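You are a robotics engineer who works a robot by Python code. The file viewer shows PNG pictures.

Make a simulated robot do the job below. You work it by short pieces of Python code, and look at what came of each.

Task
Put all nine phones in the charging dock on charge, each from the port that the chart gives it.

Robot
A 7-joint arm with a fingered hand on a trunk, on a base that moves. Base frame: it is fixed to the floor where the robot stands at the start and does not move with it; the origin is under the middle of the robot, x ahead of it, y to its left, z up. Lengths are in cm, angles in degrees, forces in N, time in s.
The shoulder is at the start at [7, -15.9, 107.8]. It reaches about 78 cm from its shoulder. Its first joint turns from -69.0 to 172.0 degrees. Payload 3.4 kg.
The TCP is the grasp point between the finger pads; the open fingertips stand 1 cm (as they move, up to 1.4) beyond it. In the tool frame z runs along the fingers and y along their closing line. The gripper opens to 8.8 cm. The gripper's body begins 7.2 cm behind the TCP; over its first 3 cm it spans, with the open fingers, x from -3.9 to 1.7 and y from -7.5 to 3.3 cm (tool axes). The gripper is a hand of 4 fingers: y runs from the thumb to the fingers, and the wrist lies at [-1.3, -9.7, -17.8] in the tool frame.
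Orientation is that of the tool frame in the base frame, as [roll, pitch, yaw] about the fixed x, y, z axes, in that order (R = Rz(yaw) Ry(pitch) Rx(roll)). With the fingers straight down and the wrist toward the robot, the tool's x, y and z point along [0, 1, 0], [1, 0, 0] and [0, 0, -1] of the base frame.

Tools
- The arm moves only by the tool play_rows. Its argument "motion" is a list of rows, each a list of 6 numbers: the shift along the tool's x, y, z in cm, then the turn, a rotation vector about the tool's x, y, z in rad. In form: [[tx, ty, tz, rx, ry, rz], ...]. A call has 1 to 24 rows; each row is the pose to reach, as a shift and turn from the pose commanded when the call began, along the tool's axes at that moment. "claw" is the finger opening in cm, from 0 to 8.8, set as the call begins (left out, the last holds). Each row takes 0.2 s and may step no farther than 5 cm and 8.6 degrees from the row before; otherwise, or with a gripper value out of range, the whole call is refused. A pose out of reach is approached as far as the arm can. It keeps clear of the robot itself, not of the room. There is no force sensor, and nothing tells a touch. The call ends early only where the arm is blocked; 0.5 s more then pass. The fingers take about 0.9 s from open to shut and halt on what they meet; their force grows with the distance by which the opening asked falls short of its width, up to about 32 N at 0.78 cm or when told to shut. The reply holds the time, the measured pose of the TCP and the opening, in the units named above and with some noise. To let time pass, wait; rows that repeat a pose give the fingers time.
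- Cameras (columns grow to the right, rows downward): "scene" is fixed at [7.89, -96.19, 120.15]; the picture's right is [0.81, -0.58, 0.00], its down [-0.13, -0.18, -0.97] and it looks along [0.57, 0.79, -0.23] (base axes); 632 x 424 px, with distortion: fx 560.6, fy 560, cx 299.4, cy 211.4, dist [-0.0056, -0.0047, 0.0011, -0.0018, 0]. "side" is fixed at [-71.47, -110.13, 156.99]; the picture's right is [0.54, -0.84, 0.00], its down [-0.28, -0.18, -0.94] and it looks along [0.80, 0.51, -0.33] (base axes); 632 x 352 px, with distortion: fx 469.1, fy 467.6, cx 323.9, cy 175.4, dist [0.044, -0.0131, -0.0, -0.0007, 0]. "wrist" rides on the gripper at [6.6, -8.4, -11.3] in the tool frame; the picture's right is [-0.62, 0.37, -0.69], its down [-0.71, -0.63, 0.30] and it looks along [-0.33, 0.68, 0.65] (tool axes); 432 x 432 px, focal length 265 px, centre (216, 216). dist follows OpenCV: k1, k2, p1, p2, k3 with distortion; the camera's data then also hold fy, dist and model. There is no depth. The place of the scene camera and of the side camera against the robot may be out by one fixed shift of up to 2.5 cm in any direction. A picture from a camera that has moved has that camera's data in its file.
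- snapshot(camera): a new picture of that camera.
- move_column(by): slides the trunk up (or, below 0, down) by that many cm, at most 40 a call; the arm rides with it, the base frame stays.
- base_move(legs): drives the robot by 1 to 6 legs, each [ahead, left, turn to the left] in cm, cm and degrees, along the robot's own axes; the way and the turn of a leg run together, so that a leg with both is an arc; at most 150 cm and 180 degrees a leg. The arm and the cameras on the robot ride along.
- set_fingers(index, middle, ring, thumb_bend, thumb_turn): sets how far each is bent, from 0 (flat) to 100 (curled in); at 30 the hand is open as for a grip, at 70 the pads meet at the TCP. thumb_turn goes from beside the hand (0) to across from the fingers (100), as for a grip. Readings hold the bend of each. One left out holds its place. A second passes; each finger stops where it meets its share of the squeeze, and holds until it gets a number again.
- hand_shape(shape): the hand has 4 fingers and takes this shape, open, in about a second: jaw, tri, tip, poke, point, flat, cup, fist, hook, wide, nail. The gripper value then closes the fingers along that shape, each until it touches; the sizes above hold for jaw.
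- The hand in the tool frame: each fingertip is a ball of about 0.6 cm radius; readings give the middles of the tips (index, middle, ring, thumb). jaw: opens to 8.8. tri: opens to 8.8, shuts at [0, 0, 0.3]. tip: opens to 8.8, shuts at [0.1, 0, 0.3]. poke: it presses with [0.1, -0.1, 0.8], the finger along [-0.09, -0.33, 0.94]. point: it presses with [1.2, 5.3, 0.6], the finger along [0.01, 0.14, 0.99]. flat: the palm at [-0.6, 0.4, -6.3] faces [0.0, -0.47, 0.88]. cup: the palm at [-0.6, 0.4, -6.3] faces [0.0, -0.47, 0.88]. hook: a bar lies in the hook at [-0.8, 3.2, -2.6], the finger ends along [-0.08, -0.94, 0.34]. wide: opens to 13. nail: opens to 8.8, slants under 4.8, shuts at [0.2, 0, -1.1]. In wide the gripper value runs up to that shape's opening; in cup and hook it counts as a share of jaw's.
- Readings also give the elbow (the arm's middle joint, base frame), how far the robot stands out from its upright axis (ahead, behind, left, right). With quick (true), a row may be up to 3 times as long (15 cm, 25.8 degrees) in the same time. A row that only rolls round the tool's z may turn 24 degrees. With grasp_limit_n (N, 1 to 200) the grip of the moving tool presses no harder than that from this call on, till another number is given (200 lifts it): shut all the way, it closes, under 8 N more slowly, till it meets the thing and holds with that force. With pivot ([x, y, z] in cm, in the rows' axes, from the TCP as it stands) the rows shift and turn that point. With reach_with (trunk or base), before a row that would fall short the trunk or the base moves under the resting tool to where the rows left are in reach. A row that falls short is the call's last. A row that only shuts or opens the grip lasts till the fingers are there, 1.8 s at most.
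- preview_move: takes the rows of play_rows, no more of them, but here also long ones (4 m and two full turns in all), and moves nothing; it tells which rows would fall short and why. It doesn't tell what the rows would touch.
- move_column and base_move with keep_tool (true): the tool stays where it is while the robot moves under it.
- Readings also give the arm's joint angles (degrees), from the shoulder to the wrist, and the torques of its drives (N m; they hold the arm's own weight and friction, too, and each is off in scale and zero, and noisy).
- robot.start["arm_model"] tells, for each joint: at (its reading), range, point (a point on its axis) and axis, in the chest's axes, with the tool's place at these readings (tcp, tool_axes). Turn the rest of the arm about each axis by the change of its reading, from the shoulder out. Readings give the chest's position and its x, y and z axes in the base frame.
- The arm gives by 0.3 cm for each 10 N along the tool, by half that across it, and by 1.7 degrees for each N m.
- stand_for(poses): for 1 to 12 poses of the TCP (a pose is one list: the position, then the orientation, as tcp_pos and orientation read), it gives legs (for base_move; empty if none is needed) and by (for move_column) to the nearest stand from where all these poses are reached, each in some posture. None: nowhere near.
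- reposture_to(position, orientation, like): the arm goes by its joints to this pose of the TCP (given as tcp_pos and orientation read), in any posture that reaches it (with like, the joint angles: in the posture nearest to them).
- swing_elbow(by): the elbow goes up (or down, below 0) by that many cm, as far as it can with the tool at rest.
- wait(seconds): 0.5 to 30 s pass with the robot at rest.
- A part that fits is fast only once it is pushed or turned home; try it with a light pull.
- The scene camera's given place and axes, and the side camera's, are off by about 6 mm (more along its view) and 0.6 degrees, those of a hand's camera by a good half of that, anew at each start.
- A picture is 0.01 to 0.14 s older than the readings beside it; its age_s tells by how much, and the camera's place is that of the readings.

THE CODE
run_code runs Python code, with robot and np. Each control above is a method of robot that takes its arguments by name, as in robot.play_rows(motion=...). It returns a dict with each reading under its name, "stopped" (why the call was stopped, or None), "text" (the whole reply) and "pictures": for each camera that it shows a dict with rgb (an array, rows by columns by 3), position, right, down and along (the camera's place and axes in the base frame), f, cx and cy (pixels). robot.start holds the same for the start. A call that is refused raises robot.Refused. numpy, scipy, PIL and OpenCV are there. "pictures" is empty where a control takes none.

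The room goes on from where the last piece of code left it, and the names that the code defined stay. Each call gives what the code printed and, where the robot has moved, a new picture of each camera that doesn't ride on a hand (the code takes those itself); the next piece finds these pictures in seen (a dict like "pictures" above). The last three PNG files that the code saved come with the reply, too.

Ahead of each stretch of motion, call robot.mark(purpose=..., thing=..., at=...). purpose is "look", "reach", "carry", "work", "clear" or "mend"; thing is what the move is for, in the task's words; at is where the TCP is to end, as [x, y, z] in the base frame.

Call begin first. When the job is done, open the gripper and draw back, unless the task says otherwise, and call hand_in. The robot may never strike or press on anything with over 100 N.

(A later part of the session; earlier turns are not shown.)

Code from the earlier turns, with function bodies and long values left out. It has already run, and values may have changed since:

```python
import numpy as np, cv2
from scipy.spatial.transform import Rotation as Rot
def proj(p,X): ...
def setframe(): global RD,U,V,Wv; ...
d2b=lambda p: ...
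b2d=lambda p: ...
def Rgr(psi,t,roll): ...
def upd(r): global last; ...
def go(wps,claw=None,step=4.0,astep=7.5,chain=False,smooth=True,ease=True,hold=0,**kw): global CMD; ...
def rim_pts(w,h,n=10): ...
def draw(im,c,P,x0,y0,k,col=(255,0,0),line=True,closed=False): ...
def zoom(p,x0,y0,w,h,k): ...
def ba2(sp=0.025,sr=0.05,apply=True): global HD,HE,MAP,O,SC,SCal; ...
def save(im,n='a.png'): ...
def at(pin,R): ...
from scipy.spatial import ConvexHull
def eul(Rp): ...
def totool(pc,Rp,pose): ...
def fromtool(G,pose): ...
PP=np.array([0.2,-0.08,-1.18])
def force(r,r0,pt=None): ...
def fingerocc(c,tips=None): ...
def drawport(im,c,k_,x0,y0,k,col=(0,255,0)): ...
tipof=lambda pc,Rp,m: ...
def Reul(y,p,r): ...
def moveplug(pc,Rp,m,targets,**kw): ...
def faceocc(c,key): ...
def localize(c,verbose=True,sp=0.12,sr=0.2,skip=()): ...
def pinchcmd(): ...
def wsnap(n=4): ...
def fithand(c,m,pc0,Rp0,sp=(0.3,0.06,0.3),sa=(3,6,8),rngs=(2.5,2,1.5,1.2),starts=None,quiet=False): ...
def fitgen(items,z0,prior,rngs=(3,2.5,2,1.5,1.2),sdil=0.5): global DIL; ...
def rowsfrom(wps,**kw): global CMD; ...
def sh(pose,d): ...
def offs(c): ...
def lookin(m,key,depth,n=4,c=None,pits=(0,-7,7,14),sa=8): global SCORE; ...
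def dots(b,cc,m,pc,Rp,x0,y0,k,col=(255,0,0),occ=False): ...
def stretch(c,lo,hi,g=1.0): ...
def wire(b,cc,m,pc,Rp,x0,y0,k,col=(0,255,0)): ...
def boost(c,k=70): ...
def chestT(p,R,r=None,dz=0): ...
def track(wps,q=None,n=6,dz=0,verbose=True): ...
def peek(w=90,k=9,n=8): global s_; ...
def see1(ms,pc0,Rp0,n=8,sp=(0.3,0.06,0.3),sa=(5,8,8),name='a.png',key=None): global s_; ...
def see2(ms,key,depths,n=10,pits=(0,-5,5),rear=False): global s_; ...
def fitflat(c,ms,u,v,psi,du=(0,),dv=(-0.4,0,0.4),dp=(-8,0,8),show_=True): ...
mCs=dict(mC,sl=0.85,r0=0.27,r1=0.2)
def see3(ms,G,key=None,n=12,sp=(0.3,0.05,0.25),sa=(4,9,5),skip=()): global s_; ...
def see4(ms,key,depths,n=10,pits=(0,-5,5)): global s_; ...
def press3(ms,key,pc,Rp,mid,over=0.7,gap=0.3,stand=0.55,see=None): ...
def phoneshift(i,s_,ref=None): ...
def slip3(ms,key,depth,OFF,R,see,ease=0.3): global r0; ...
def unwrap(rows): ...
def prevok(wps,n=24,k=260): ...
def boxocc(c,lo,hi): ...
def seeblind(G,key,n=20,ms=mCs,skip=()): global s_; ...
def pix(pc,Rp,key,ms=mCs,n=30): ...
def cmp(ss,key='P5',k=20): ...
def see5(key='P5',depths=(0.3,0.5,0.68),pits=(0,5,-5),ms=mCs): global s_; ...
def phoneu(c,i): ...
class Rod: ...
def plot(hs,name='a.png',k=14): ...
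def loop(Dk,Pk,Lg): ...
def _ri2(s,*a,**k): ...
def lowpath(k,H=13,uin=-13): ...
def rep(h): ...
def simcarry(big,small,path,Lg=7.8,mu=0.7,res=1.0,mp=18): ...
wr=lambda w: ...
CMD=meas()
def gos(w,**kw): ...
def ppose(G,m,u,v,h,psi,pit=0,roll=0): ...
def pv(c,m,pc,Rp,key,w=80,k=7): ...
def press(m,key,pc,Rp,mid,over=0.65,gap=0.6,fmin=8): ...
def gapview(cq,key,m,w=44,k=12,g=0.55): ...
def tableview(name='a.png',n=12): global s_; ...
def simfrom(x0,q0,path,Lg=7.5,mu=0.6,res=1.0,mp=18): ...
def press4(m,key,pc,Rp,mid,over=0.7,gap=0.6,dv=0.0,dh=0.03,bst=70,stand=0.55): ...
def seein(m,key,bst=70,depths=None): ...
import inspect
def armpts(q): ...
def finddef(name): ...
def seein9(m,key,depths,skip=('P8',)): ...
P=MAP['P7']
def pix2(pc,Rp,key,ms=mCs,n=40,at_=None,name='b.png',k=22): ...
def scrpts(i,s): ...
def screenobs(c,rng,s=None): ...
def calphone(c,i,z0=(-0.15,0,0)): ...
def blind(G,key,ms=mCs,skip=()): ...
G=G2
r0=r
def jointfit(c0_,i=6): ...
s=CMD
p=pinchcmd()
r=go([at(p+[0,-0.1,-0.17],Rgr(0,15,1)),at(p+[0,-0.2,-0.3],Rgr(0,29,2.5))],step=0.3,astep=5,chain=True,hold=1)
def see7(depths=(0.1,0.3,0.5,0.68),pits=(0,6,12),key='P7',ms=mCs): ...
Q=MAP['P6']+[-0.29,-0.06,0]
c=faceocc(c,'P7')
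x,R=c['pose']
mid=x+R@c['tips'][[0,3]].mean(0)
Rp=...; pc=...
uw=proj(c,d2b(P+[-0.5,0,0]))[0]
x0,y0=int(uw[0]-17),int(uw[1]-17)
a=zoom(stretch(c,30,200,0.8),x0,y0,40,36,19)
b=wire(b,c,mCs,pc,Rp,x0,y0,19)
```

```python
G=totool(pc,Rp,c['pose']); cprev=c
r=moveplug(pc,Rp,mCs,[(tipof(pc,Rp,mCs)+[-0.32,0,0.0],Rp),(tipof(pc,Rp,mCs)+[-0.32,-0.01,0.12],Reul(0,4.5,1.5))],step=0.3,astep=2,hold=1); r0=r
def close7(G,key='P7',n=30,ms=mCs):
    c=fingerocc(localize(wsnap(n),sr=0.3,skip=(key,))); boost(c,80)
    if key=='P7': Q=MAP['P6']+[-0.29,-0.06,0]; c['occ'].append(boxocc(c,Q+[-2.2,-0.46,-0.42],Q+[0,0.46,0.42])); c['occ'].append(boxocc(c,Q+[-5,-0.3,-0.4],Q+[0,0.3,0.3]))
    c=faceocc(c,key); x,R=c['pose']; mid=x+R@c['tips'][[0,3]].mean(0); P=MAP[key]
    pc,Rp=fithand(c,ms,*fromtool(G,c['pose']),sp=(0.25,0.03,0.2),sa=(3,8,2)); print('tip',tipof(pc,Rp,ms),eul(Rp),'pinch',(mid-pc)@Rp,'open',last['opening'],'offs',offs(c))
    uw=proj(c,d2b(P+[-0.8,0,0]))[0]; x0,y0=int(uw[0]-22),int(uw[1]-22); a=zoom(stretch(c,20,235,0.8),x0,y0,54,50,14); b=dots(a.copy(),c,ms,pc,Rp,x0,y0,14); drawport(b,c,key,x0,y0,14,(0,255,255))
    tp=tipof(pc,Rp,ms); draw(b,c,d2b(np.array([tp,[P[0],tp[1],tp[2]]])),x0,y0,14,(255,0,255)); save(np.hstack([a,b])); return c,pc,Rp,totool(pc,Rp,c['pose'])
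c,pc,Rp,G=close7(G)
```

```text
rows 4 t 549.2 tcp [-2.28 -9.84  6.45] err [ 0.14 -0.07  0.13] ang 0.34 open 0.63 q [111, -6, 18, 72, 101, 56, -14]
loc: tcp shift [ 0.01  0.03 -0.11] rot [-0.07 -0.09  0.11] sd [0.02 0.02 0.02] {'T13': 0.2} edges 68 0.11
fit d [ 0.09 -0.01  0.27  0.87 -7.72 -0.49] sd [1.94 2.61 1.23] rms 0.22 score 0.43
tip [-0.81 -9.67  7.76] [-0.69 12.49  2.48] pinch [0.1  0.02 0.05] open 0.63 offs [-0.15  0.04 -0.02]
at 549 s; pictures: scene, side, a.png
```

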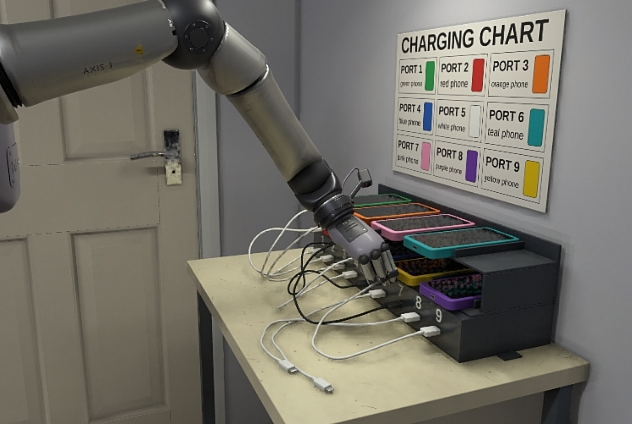

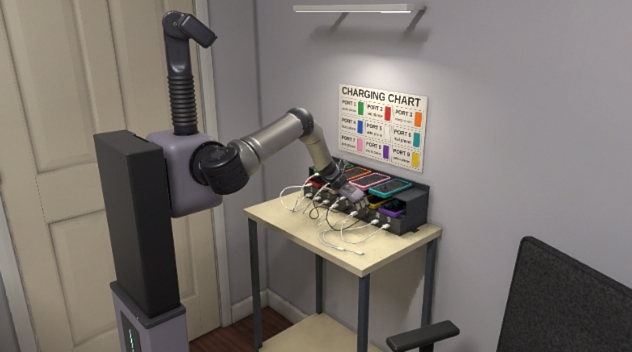

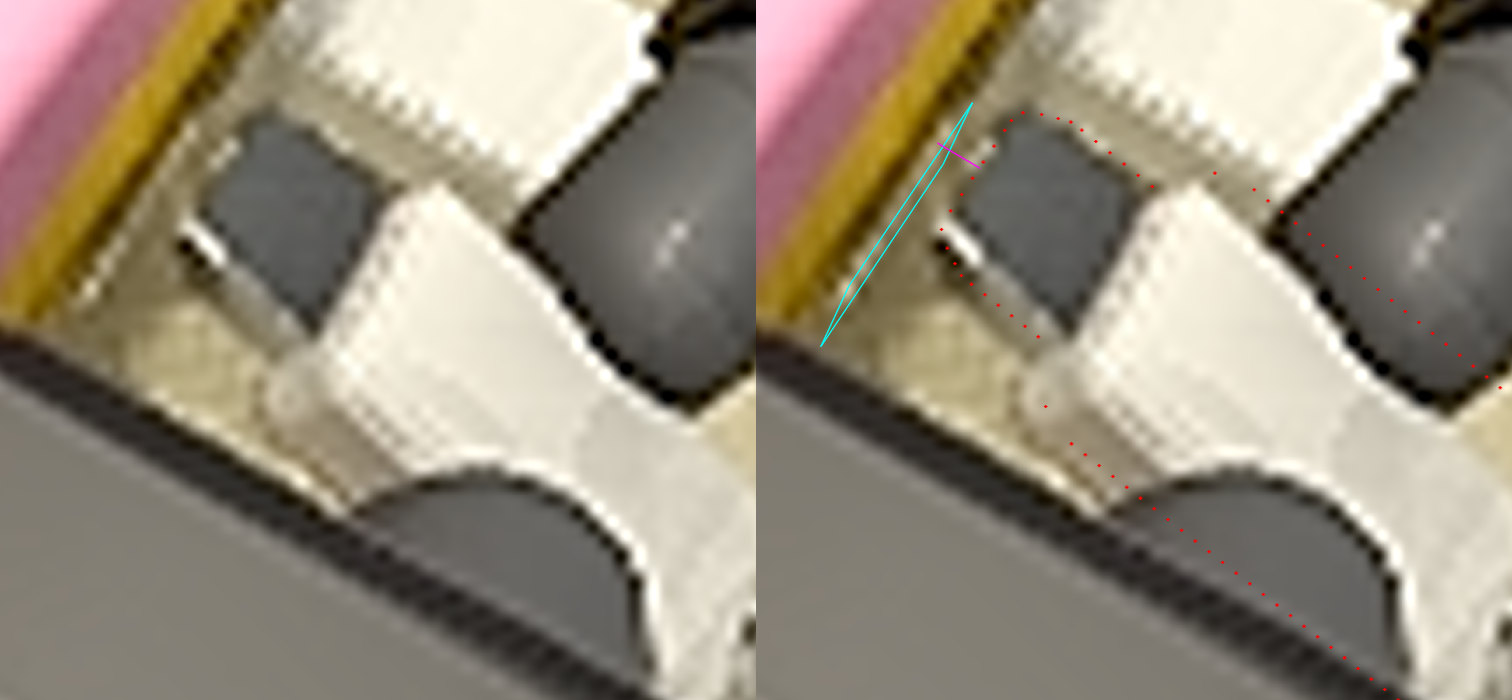

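```python
x,R=c['pose']; midb=x+R@c['tips'][[0,3]].mean(0); print(b2d(x+c['tips'][[0,3]]@R.T),eul(R@np.diag([1,-1,-1])))
best=None
for p_ in (15,20,25,30):
    Rq=Reul(0,p_,2); p0=midb-Rq@np.array([0.15,0,0.25])
    pc1,Rp1=fithand(c,mCs,p0,Rq,sp=(0.25,0.04,0.25),sa=(3,6,3)); print('  tip',tipof(pc1,Rp1,mCs),eul(Rp1),'pinch',(midb-pc1)@Rp1,'%.2f'%DIL)
    if p_==25: pc,Rp=pc1,Rp1
pv(c,mCs,pc,Rp,'P7',w=76,k=9); pix2(pc,Rp,'P7',n=60);
```

```text
[[ -2.38 -10.59   7.36]
 [ -2.5   -8.68   7.55]] [-0.15 26.5   0.78]
fit d [ 0.08 -0.   -0.02  1.1  -6.8  -0.56] sd [1.88 1.35 1.14] rms 0.25 score 0.64
  tip [-0.8  -9.66  7.82] [-0.92 21.76  3.39] pinch [0.1  0.01 0.26] -0.62
fit d [ 0.06 -0.   -0.02  0.9  -2.43 -0.45] sd [1.88 1.36 1.13] rms 0.24 score 0.60
  tip [-0.81 -9.65  7.84] [-0.6  22.41  3.12] pinch [0.1  0.01 0.26] -0.56
fit d [ 0.04 -0.   -0.01  1.07  1.82 -0.1 ] sd [1.88 1.31 1.11] rms 0.25 score 0.59
  tip [-0.81 -9.63  7.87] [-0.02 23.18  3.08] pinch [0.1  0.01 0.26] 0.25
fit d [ 0.02 -0.    0.    1.15  6.32  0.15] sd [1.87 1.29 1.11] rms 0.27 score 0.57
  tip [-0.82 -9.62  7.88] [ 0.47 23.7   2.94] pinch [0.1  0.01 0.26] 0.38
at 549 s; pictures: a.png, b.png
```

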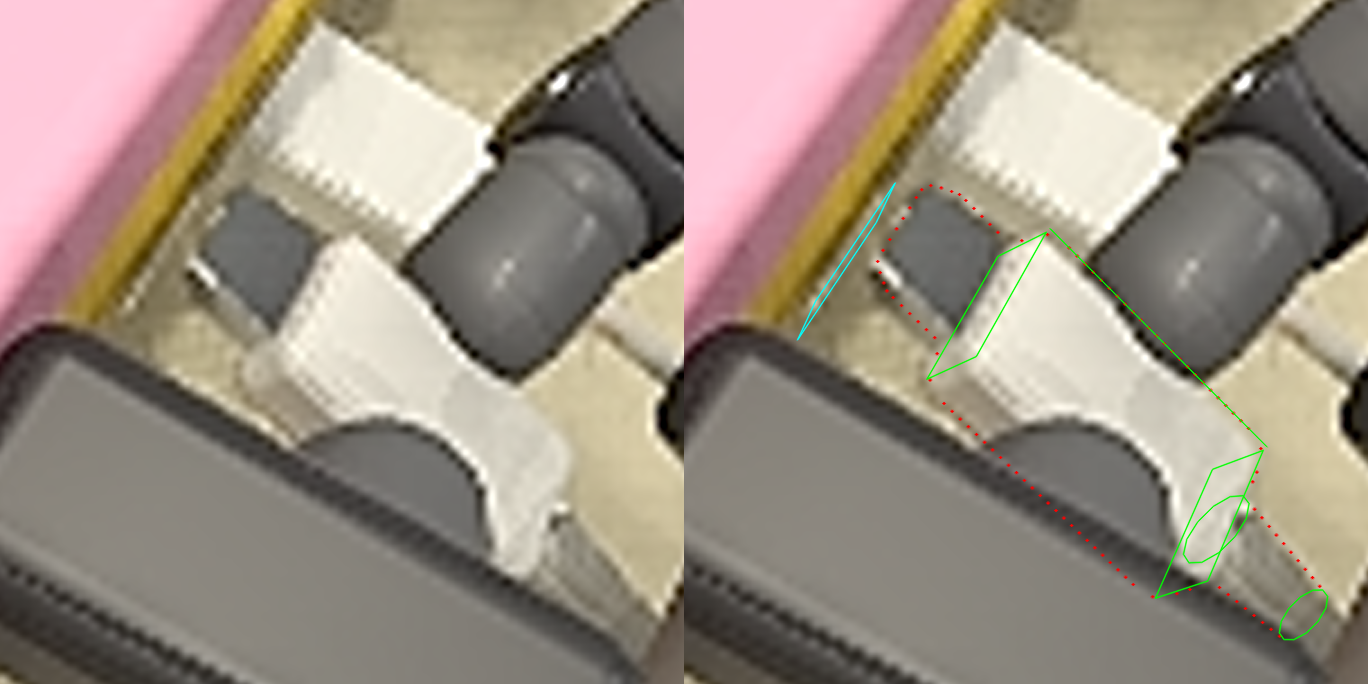

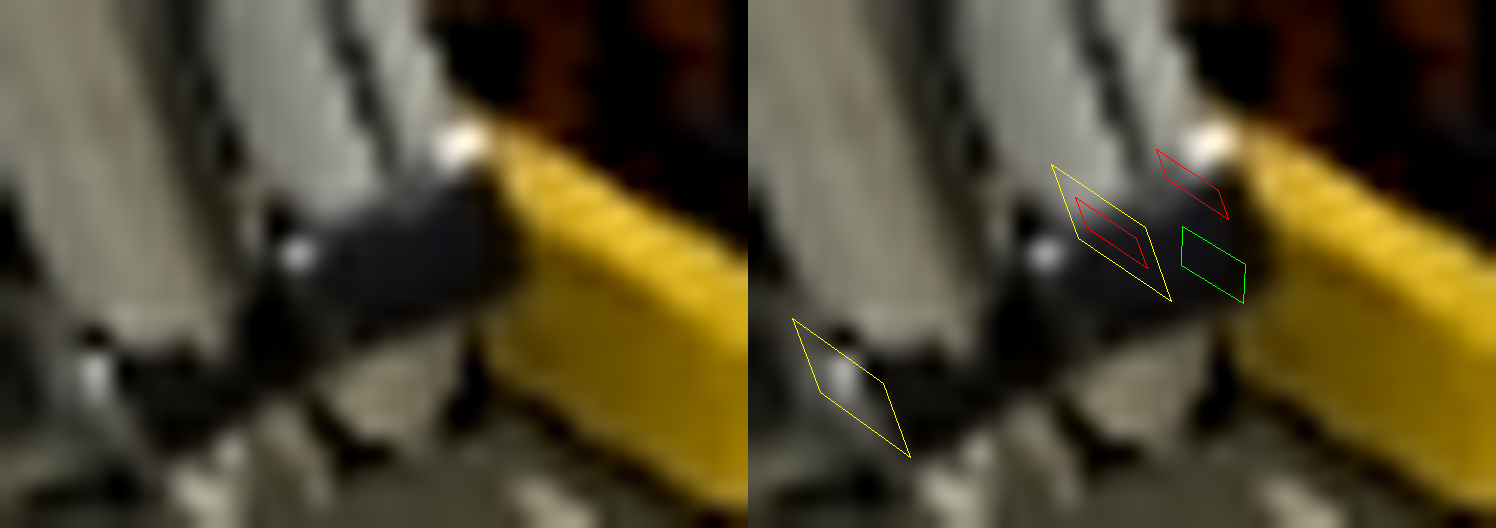

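```python
Rq=Reul(0,22,2); pc,Rp=fithand(c,mCs,midb-Rq@np.array([0.1,0,0.26]),Rq,sp=(0.25,0.04,0.25),sa=(3,6,3)); G=totool(pc,Rp,c['pose']); tp_=tipof(pc,Rp,mCs); print(tp_)
s=CMD; d=np.array([-0.83,-9.62,7.36])-tp_
r=rowsfrom([sh(s,d*0.5+[-0.05,0,0]),sh(s,d+[-0.05,0,0]),sh(s,d),sh(s,d)]); r0=r
c,pc,Rp,G=close7(G)
```

```text
fit d [ 0.   -0.   -0.    1.01 -0.81 -0.24] sd [1.88 1.32 1.11] rms 0.25 score 0.59
[-0.81 -9.64  7.86]
loc: tcp shift [-0.06 -0.04  0.01] rot [-0.13 -0.21  0.09] sd [0.02 0.02 0.02] {'T13': 0.3} edges 68 0.11
fit d [-0.02  0.   -0.03  0.04  0.01  0.12] sd [2.   3.32 1.28] rms 0.20 score 0.63
tip [-0.86 -9.62  7.28] [-0.19 22.55  3.  ] pinch [0.12 0.01 0.29] open 0.62 offs [-0.13  0.05  0.01]
at 550 s; pictures: scene, side, a.png
```

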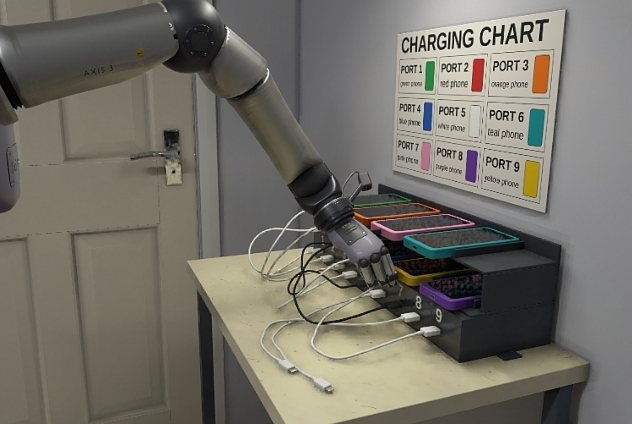

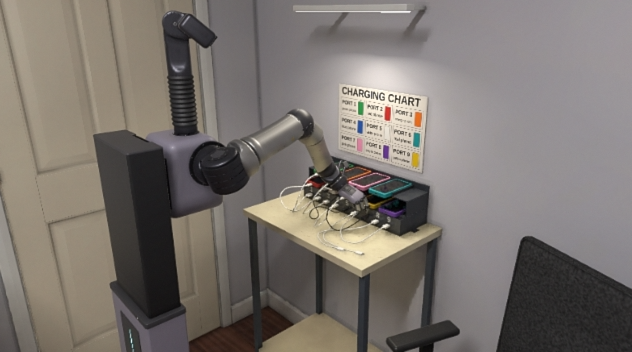

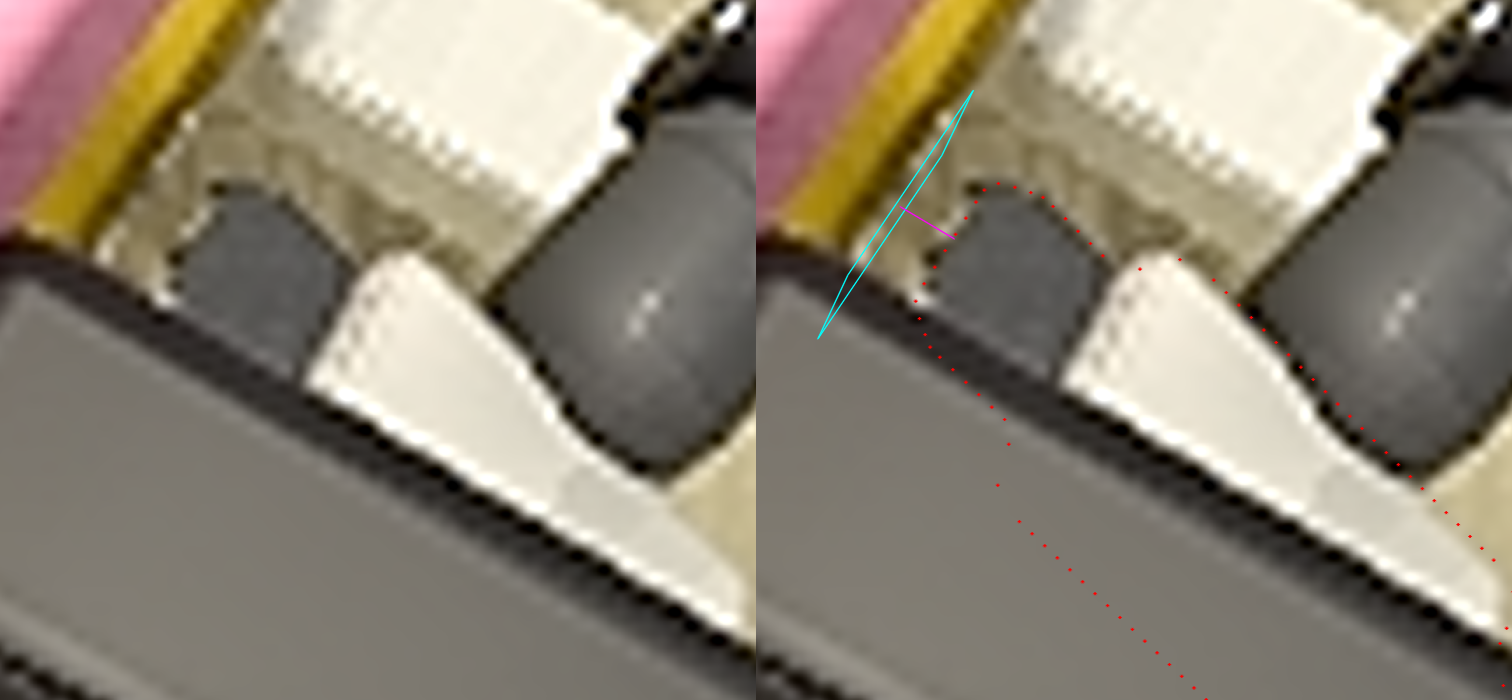

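```python
s=CMD
r=rowsfrom([sh(s,[0.05,0,0.12]),sh(s,[0.2,0,0.12]),sh(s,[0.36,0,0.12]),sh(s,[0.45,0,0.08]),sh(s,[0.5,0,0.02]),sh(s,[0.5,0,0.02])]); print(force(r,r0,PP))
c,pc,Rp,G=close7(G)
```

```text
(array([-0.94, -0.72, -1.26]), np.float64(1.1272421172190579))
loc: tcp shift [-0.02 -0.1  -0.13] rot [-0.08 -0.23  0.05] sd [0.02 0.02 0.02] {'T13': 0.3} edges 68 0.10
fit d [-0.14  0.   -0.01  0.01  3.51  0.27] sd [2.   1.79 1.28] rms 0.10 score 0.64
tip [-0.54 -9.56  7.24] [ 0.22 19.06  2.88] pinch [0.15 0.06 0.25] open 0.68 offs [-0.04  0.   -0.09]
at 551 s; pictures: scene, side, a.png
```

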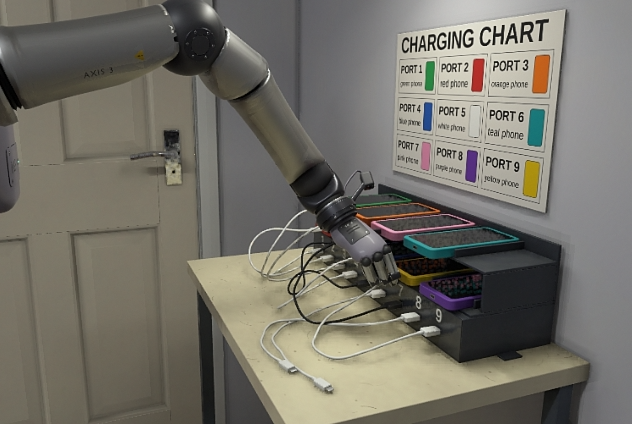

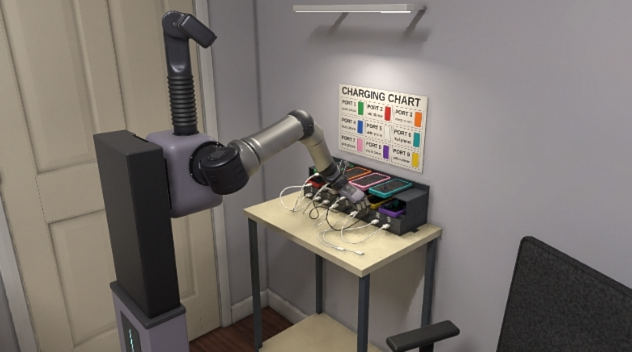

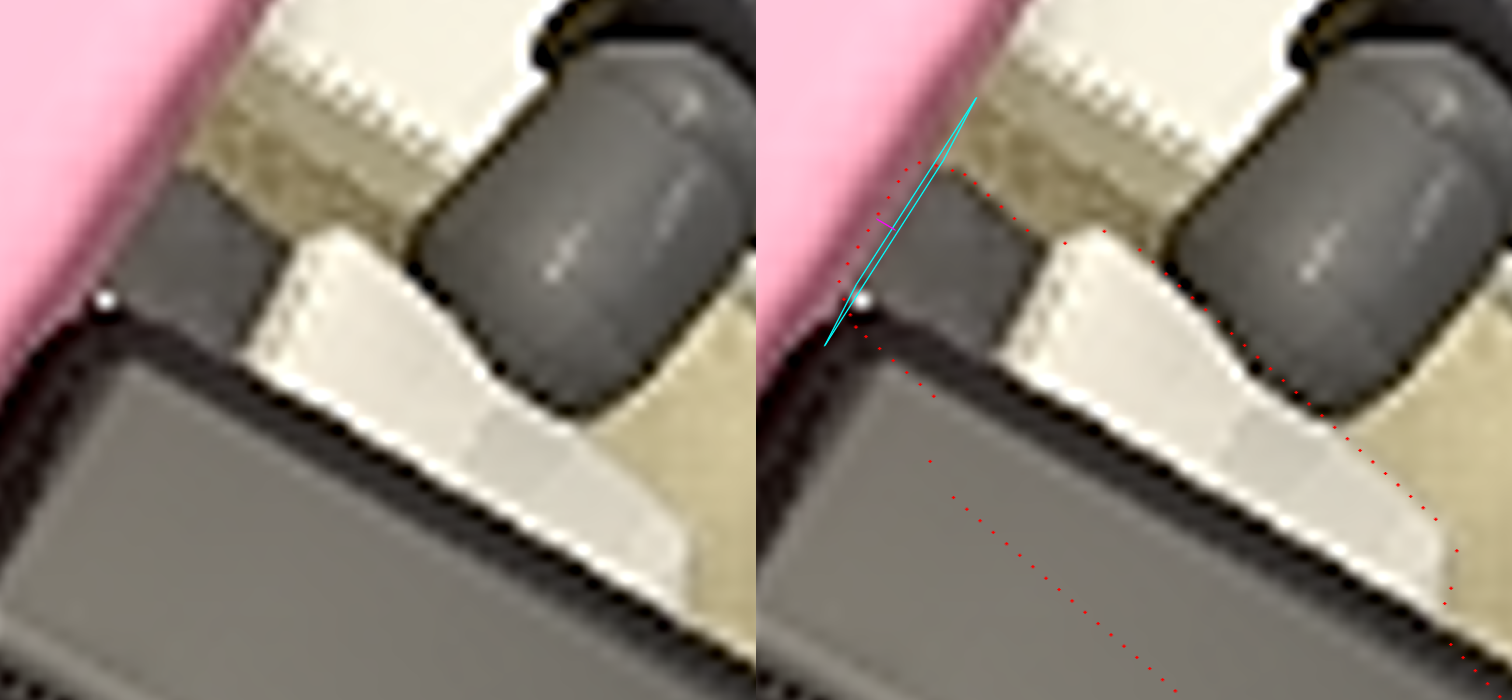

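```python
s=CMD
r=rowsfrom([sh(s,[0.04,-0.02,0.12]),sh(s,[0.08,-0.04,0.24]),sh(s,[0.13,-0.05,0.36]),sh(s,[0.2,-0.05,0.46]),sh(s,[0.2,-0.05,0.46])]); print(force(r,r0,PP))
c=wsnap(1); x,R=c['pose']; midb=x+R@c['tips'][[0,3]].mean(0); Rq=Reul(0,4,2); G=totool(midb-Rq@np.array([0.12,0,0.22]),Rq,c['pose'])
c,pc,Rp,G=close7(G)
```

```text
(array([-3.68, -0.61, -1.95]), np.float64(1.0029093974280998))
loc: tcp shift [ 0.03 -0.23 -0.17] rot [-0.38 -0.33 -0.1 ] sd [0.02 0.02 0.02]  edges 70 0.09
fit d [-0.14 -0.   -0.    0.35  0.73  0.04] sd [1.98 1.87 1.27] rms 0.21 score 0.51
tip [-0.44 -9.72  7.08] [-0.04  3.27  1.85] pinch [0.25 0.   0.23] open 0.63 offs [-0.02  0.15  0.11]
at 553 s; pictures: scene, side, a.png
```

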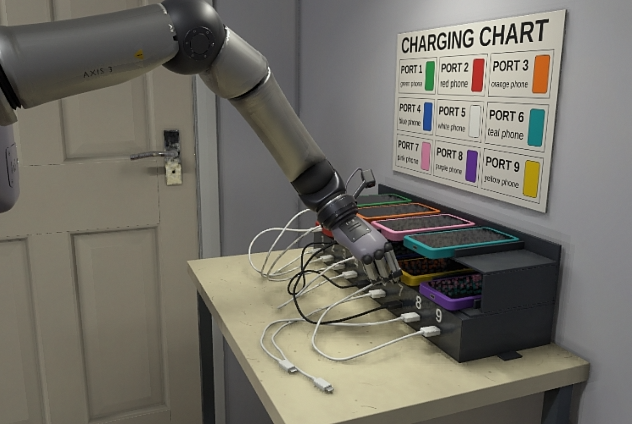

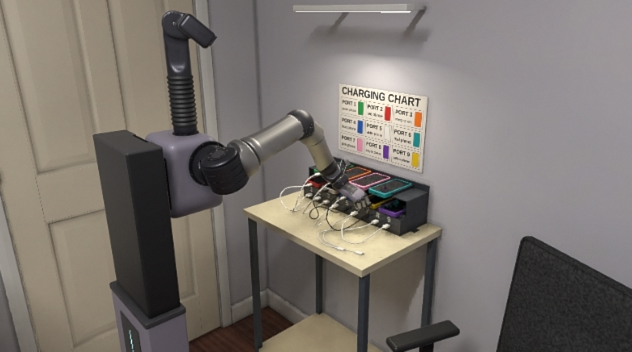

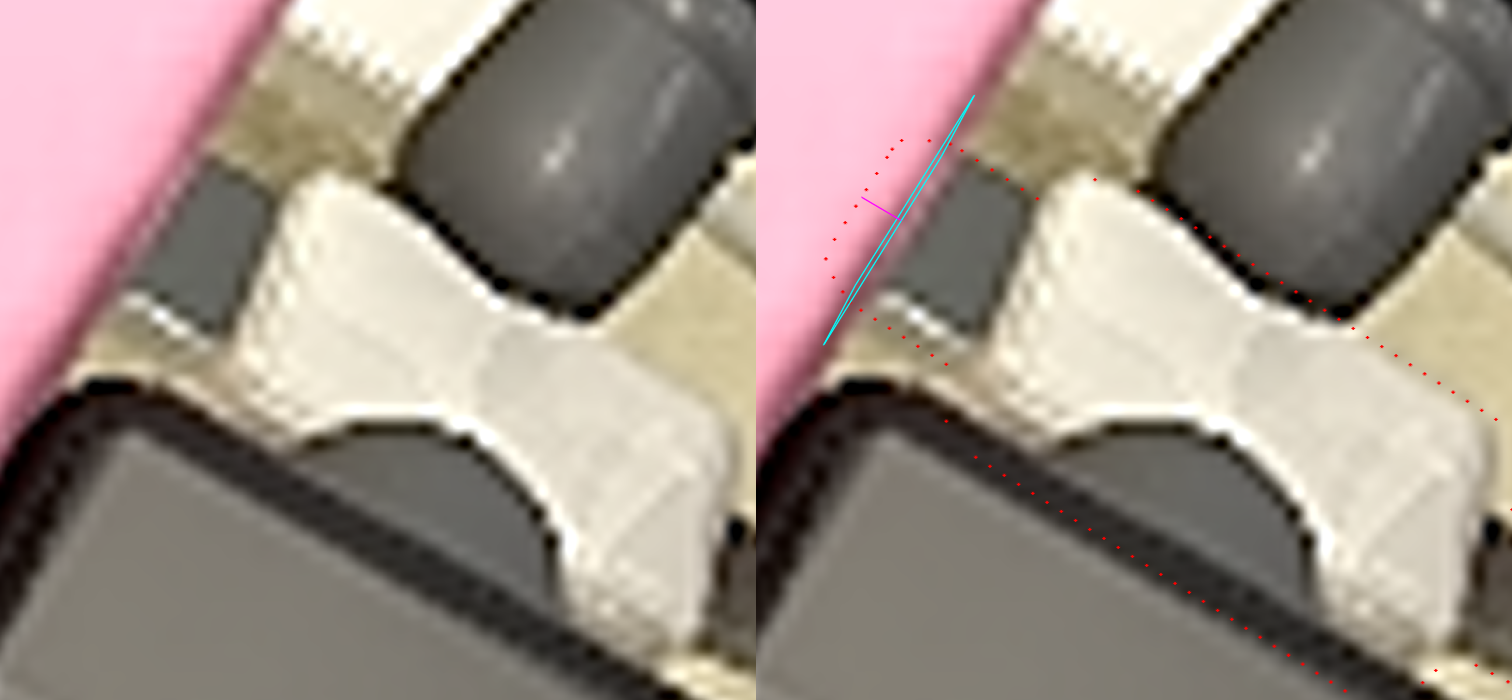

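```python
p=pinchcmd(); Rt=Rot.from_euler('z',-2.0,degrees=True).as_matrix()@CMD[1]
r=rowsfrom([CMD]*2,claw=0,grasp_limit_n=20)
r=go([at(p+[0.65,0.08,-0.1],Rt)],step=0.16,hold=1,ease=False,chain=True); print(force(r,r0,PP),r['opening'])
c,pc,Rp,G=close7(G)
```

```text
rows 6 t 554.6 tcp [-1.24 -9.74  6.2 ] err [-0.15 -0.01 -0.01] ang 0.30 open 0.57 q [108, -6, 19, 66, 103, 58, -16]
(array([-9.05, -0.89, -1.73]), np.float64(1.3296579459051028)) 0.57
loc: tcp shift [-0.08 -0.12 -0.05] rot [-0.3  -0.21  0.02] sd [0.02 0.02 0.02]  edges 71 0.08
fit d [-0.   -0.    0.07 -0.08 -4.02 -0.31] sd [1.99 2.88 1.29] rms 0.21 score 0.41
tip [-0.06 -9.68  7.23] [-2.2   7.55  1.85] pinch [0.21 0.   0.21] open 0.57 offs [0.23 0.13 0.06]
at 555 s; pictures: scene, side, a.png
```

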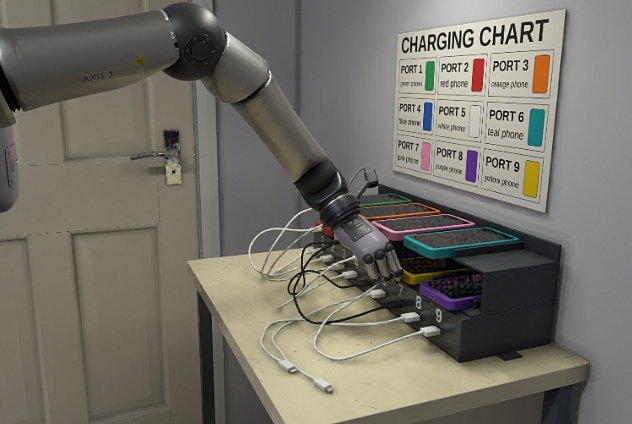

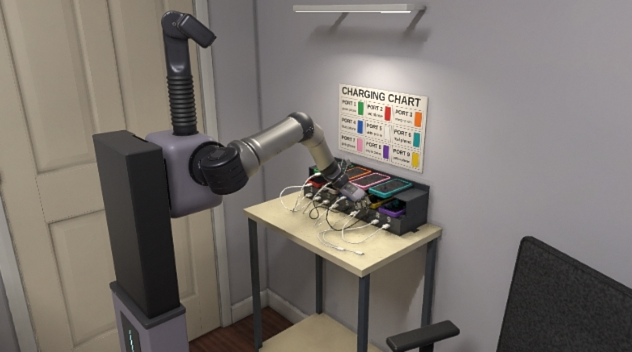

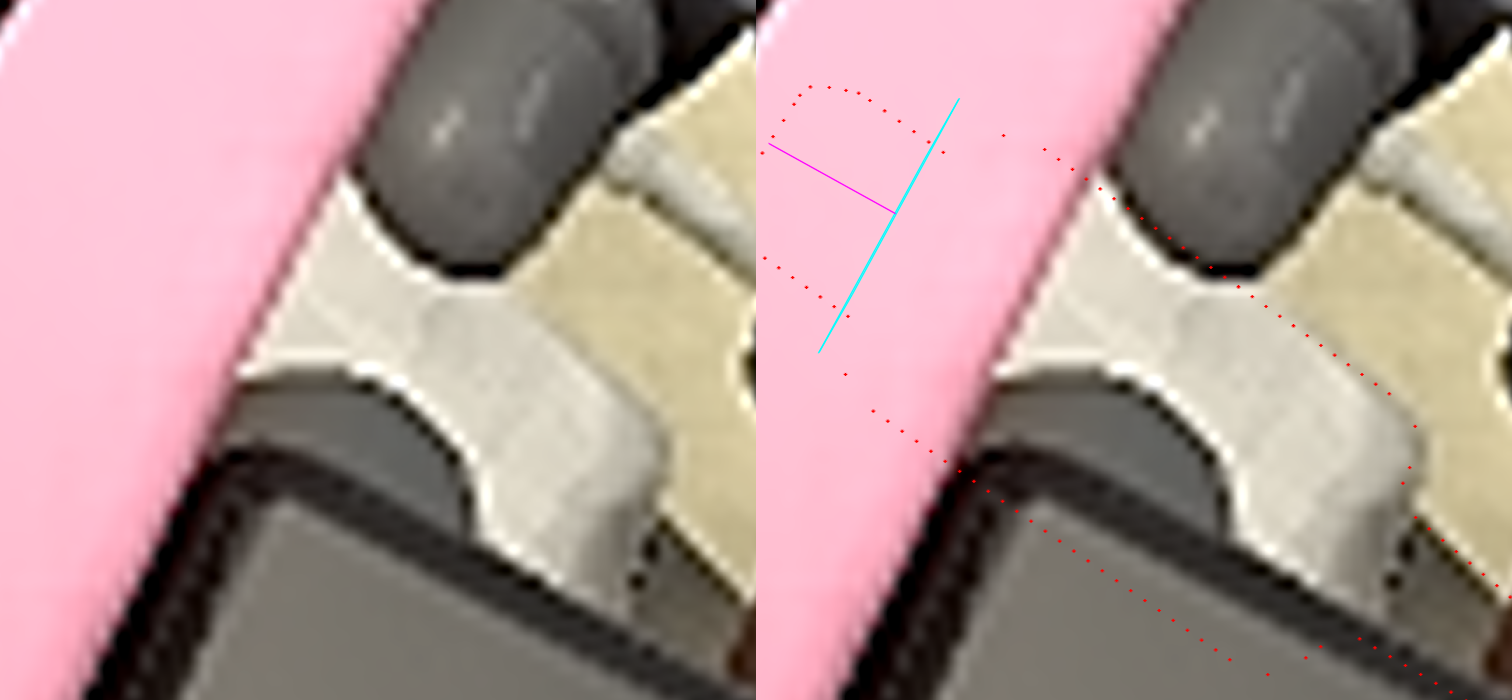

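```python
p=pinchcmd()
r=go([at(p+[0.32,0.02,0.1],CMD[1])],step=0.11,hold=1,ease=False,chain=True,claw=0,grasp_limit_n=24); print(force(r,r0,PP),r['opening'])
c,pc,Rp,G=close7(G)
```

```text
rows 5 t 555.7 tcp [-1.2  -9.63  6.37] err [-0.44  0.08  0.06] ang 0.30 open 0.56 q [108, -6, 19, 65, 103, 59, -17]
(array([-12.66,  -2.24,  -3.32]), np.float64(1.4274996515057734)) 0.56
loc: tcp shift [ 0.01 -0.2  -0.18] rot [-0.24 -0.15  0.02] sd [0.02 0.02 0.02]  edges 69 0.09
fit d [-0.01 -0.    0.05 -0.03 -2.11 -0.16] sd [1.99 2.62 1.29] rms 0.16 score 0.47
tip [ 0.03 -9.66  7.39] [-2.44  9.66  1.95] pinch [ 0.19 -0.07  0.15] open 0.56 offs [0.43 0.11 0.11]
at 556 s; pictures: scene, side, a.png
```

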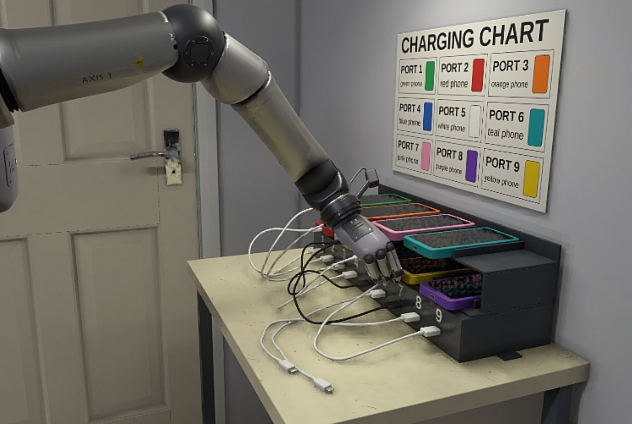

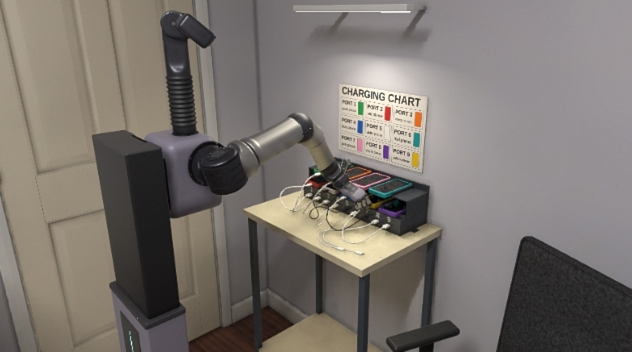

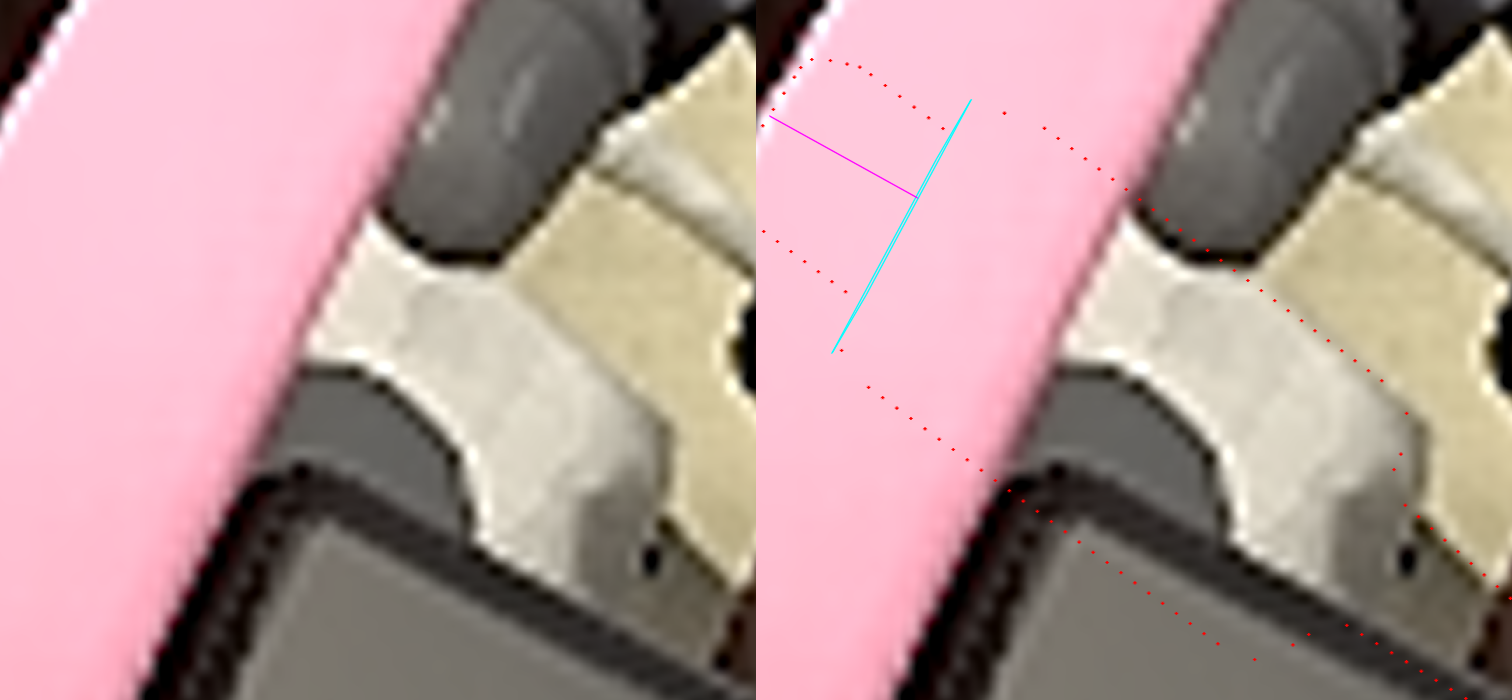

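```python
s=CMD; rowsfrom([sh(s,[-0.3,-0.03,-0.03]),sh(s,[-0.52,-0.06,-0.05])]); print(pinchcmd())
r=go([at([-2.5,-9.58,7.38],Rgr(0,29,2.5)),at([-3.78,-9.6,7.25],Rgr(-1,29,2.5))],claw=1.6,step=0.45,astep=3,chain=True,hold=1); r0=r
c,pc,Rp,mid=see7(depths=(0.3,0.5,0.68),pits=(0,6))
```

```text
[-1.63 -9.7   7.4 ]
rows 6 t 558.1 tcp [-3.13 -9.73  6.06] err [ 0.25 -0.09 -0.06] ang 0.25 open 1.67 q [113, -6, 18, 77, 99, 54, -7]
loc: tcp shift [-0.08  0.08  0.02] rot [-0.01 -0.13  0.19] sd [0.02 0.02 0.02] {'P8': 0.1, 'T13': 0.3} edges 89 0.09
depth 0.15 tip [-0.47 -9.66  7.24] ypr [-1.01 -4.17  0.6 ] rear [-3.3  -9.61  7.45] score 0.33
tips [[-3.63, -11.06, 7.08], [-3.57, -8.22, 7.37]] open 1.67 offs [-0.17  0.    0.04]
at 558 s; pictures: scene, side, a.png
```

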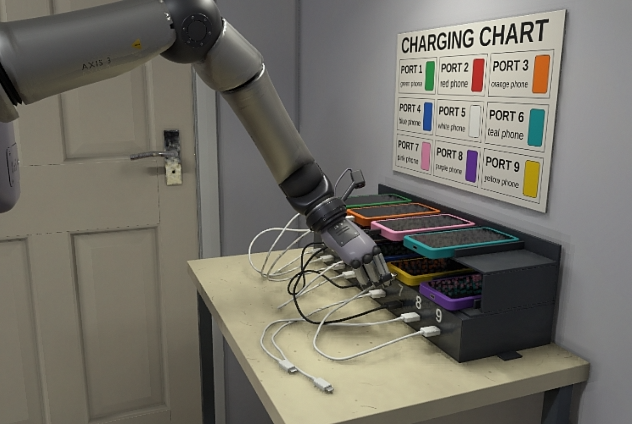

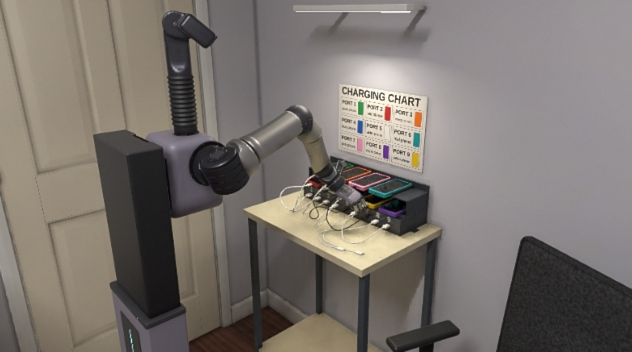

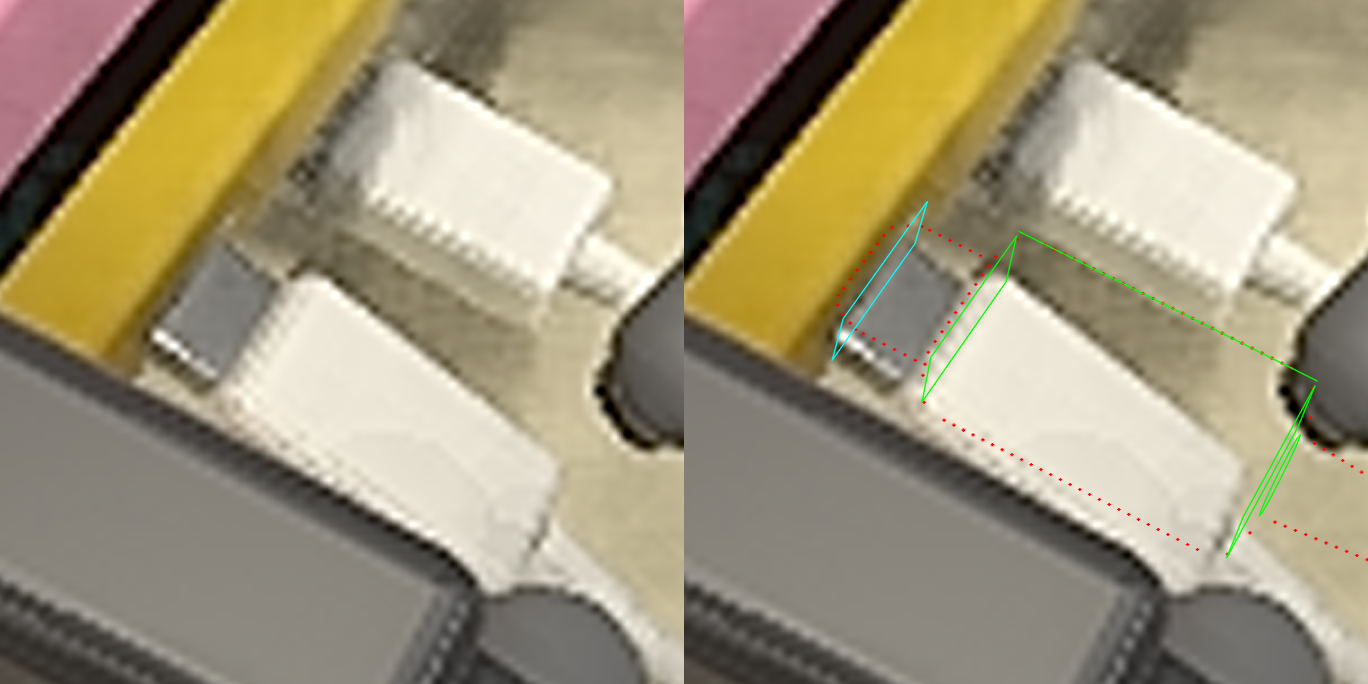

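```python
c=fingerocc(localize(wsnap(30),sr=0.3,skip=('P7',))); boost(c,80); Q=MAP['P6']+[-0.29,-0.06,0]; c['occ'].append(boxocc(c,Q+[-2.2,-0.46,-0.42],Q+[0,0.46,0.42])); c['occ'].append(boxocc(c,Q+[-5,-0.3,-0.4],Q+[0,0.3,0.3])); c=faceocc(c,'P7')
for pit in (12,18,24):
    _,pc1,Rp1,_=lookin(mCs,'P7',[0.2,0.32],c=c,pits=(pit,),sa=25)
    if pit==18: pc,Rp=pc1,Rp1
pv(c,mCs,pc,Rp,'P7',w=76,k=9); pix2(pc,Rp,'P7',n=60);
```

```text
loc: tcp shift [-0.08  0.08  0.02] rot [-0.01 -0.13  0.19] sd [0.02 0.02 0.02] {'P8': 0.1, 'T13': 0.3} edges 89 0.09
depth 0.21 tip [-0.41 -9.55  7.26] ypr [ 0.27 17.16  2.23] rear [-3.13 -9.56  6.43] score 0.68
depth 0.21 tip [-0.41 -9.55  7.26] ypr [ 0.27 17.16  2.23] rear [-3.13 -9.56  6.43] score 0.68
depth 0.21 tip [-0.41 -9.55  7.26] ypr [ 0.27 17.17  2.23] rear [-3.13 -9.56  6.42] score 0.68
at 558 s; pictures: a.png, b.png
```

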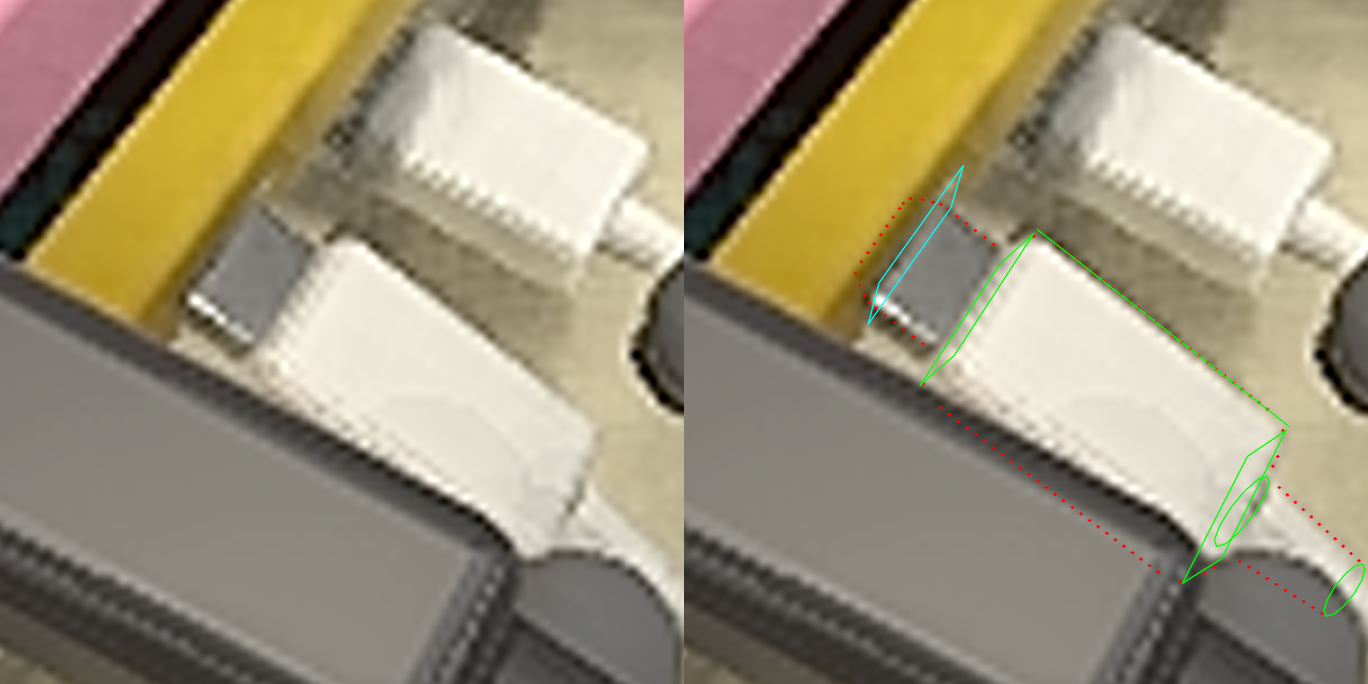

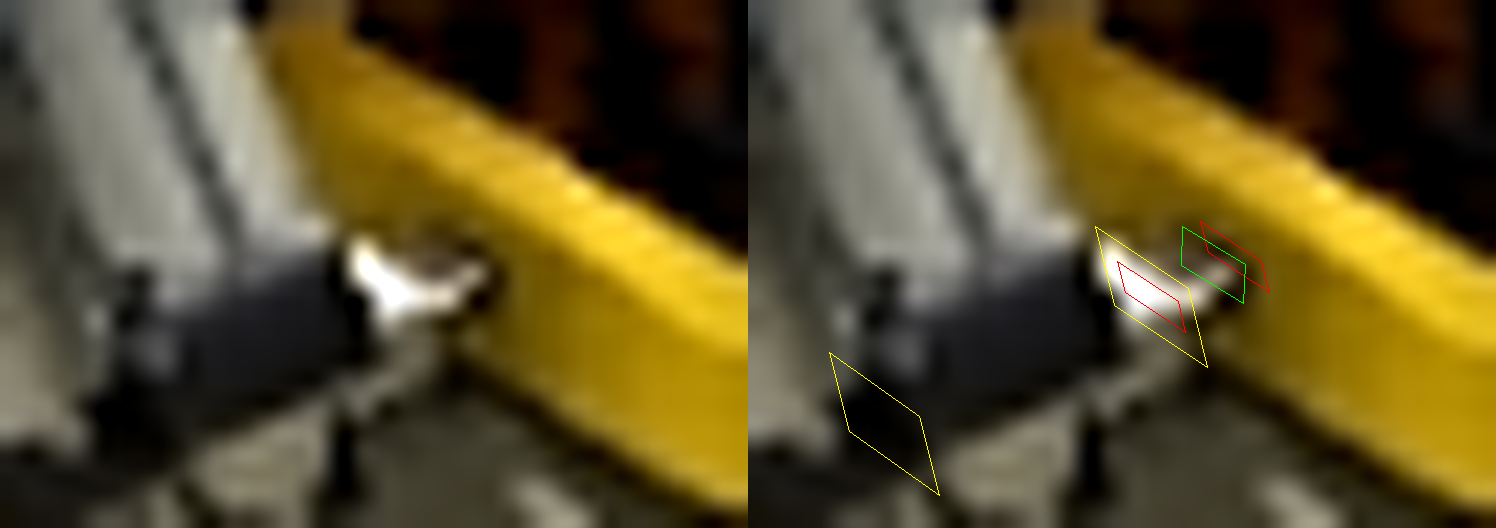

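```python
r=go([at([-3.7,-9.54,6.62],Rgr(0,30,1)),at([-2.65,-9.53,6.63],Rgr(0,30,1))],step=0.35,astep=3,chain=True,hold=1); r0=r
def see7b(depths,pits):
    c=fingerocc(localize(wsnap(20),sr=0.3,skip=('P7',))); boost(c,80); Q=MAP['P6']+[-0.29,-0.06,0]; c['occ'].append(boxocc(c,Q+[-2.2,-0.46,-0.42],Q+[0,0.46,0.42])); c['occ'].append(boxocc(c,Q+[-5,-0.3,-0.4],Q+[0,0.3,0.3])); c=faceocc(c,'P7')
    c['occ'].append(boxocc(c,Q+[0,-3.85,-0.65],Q+[3,3.85,0.65]))
    c,pc,Rp,_=lookin(mCs,'P7',list(depths),c=c,pits=pits,sa=25); x,R=c['pose']; tp=b2d(x+c['tips'][[0,3]]@R.T); print('tips',tp.round(2).tolist(),'pinch rel',(d2b(tp.mean(0))-pc)@Rp,'open',last['opening'],'offs',offs(c))
    pv(c,mCs,pc,Rp,'P7',w=76,k=9); return c,pc,Rp,tp.mean(0)
c,pc,Rp,mid=see7b([0.21],(17,))
```

```text
rows 7 t 559.7 tcp [-2.04 -9.51  5.57] err [0.19 0.08 0.06] ang 0.25 open 1.67 q [110, -7, 17, 73, 98, 55, -7]
loc: tcp shift [-0.02 -0.07 -0.05] rot [-0.16 -0.14  0.02] sd [0.02 0.02 0.02] {'T13': 1.2} edges 90 0.19
depth 0.25 tip [-0.37 -9.63  7.25] ypr [ 0.21 -5.1  -0.41] rear [-3.2  -9.64  7.5 ] score 0.24
tips [[-2.48, -10.98, 6.54], [-2.46, -8.13, 6.77]] pinch rel [-0.28  0.09 -0.78] open 1.67 offs [-0.17 -0.01 -0.01]
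at 560 s; pictures: scene, side, a.png
```

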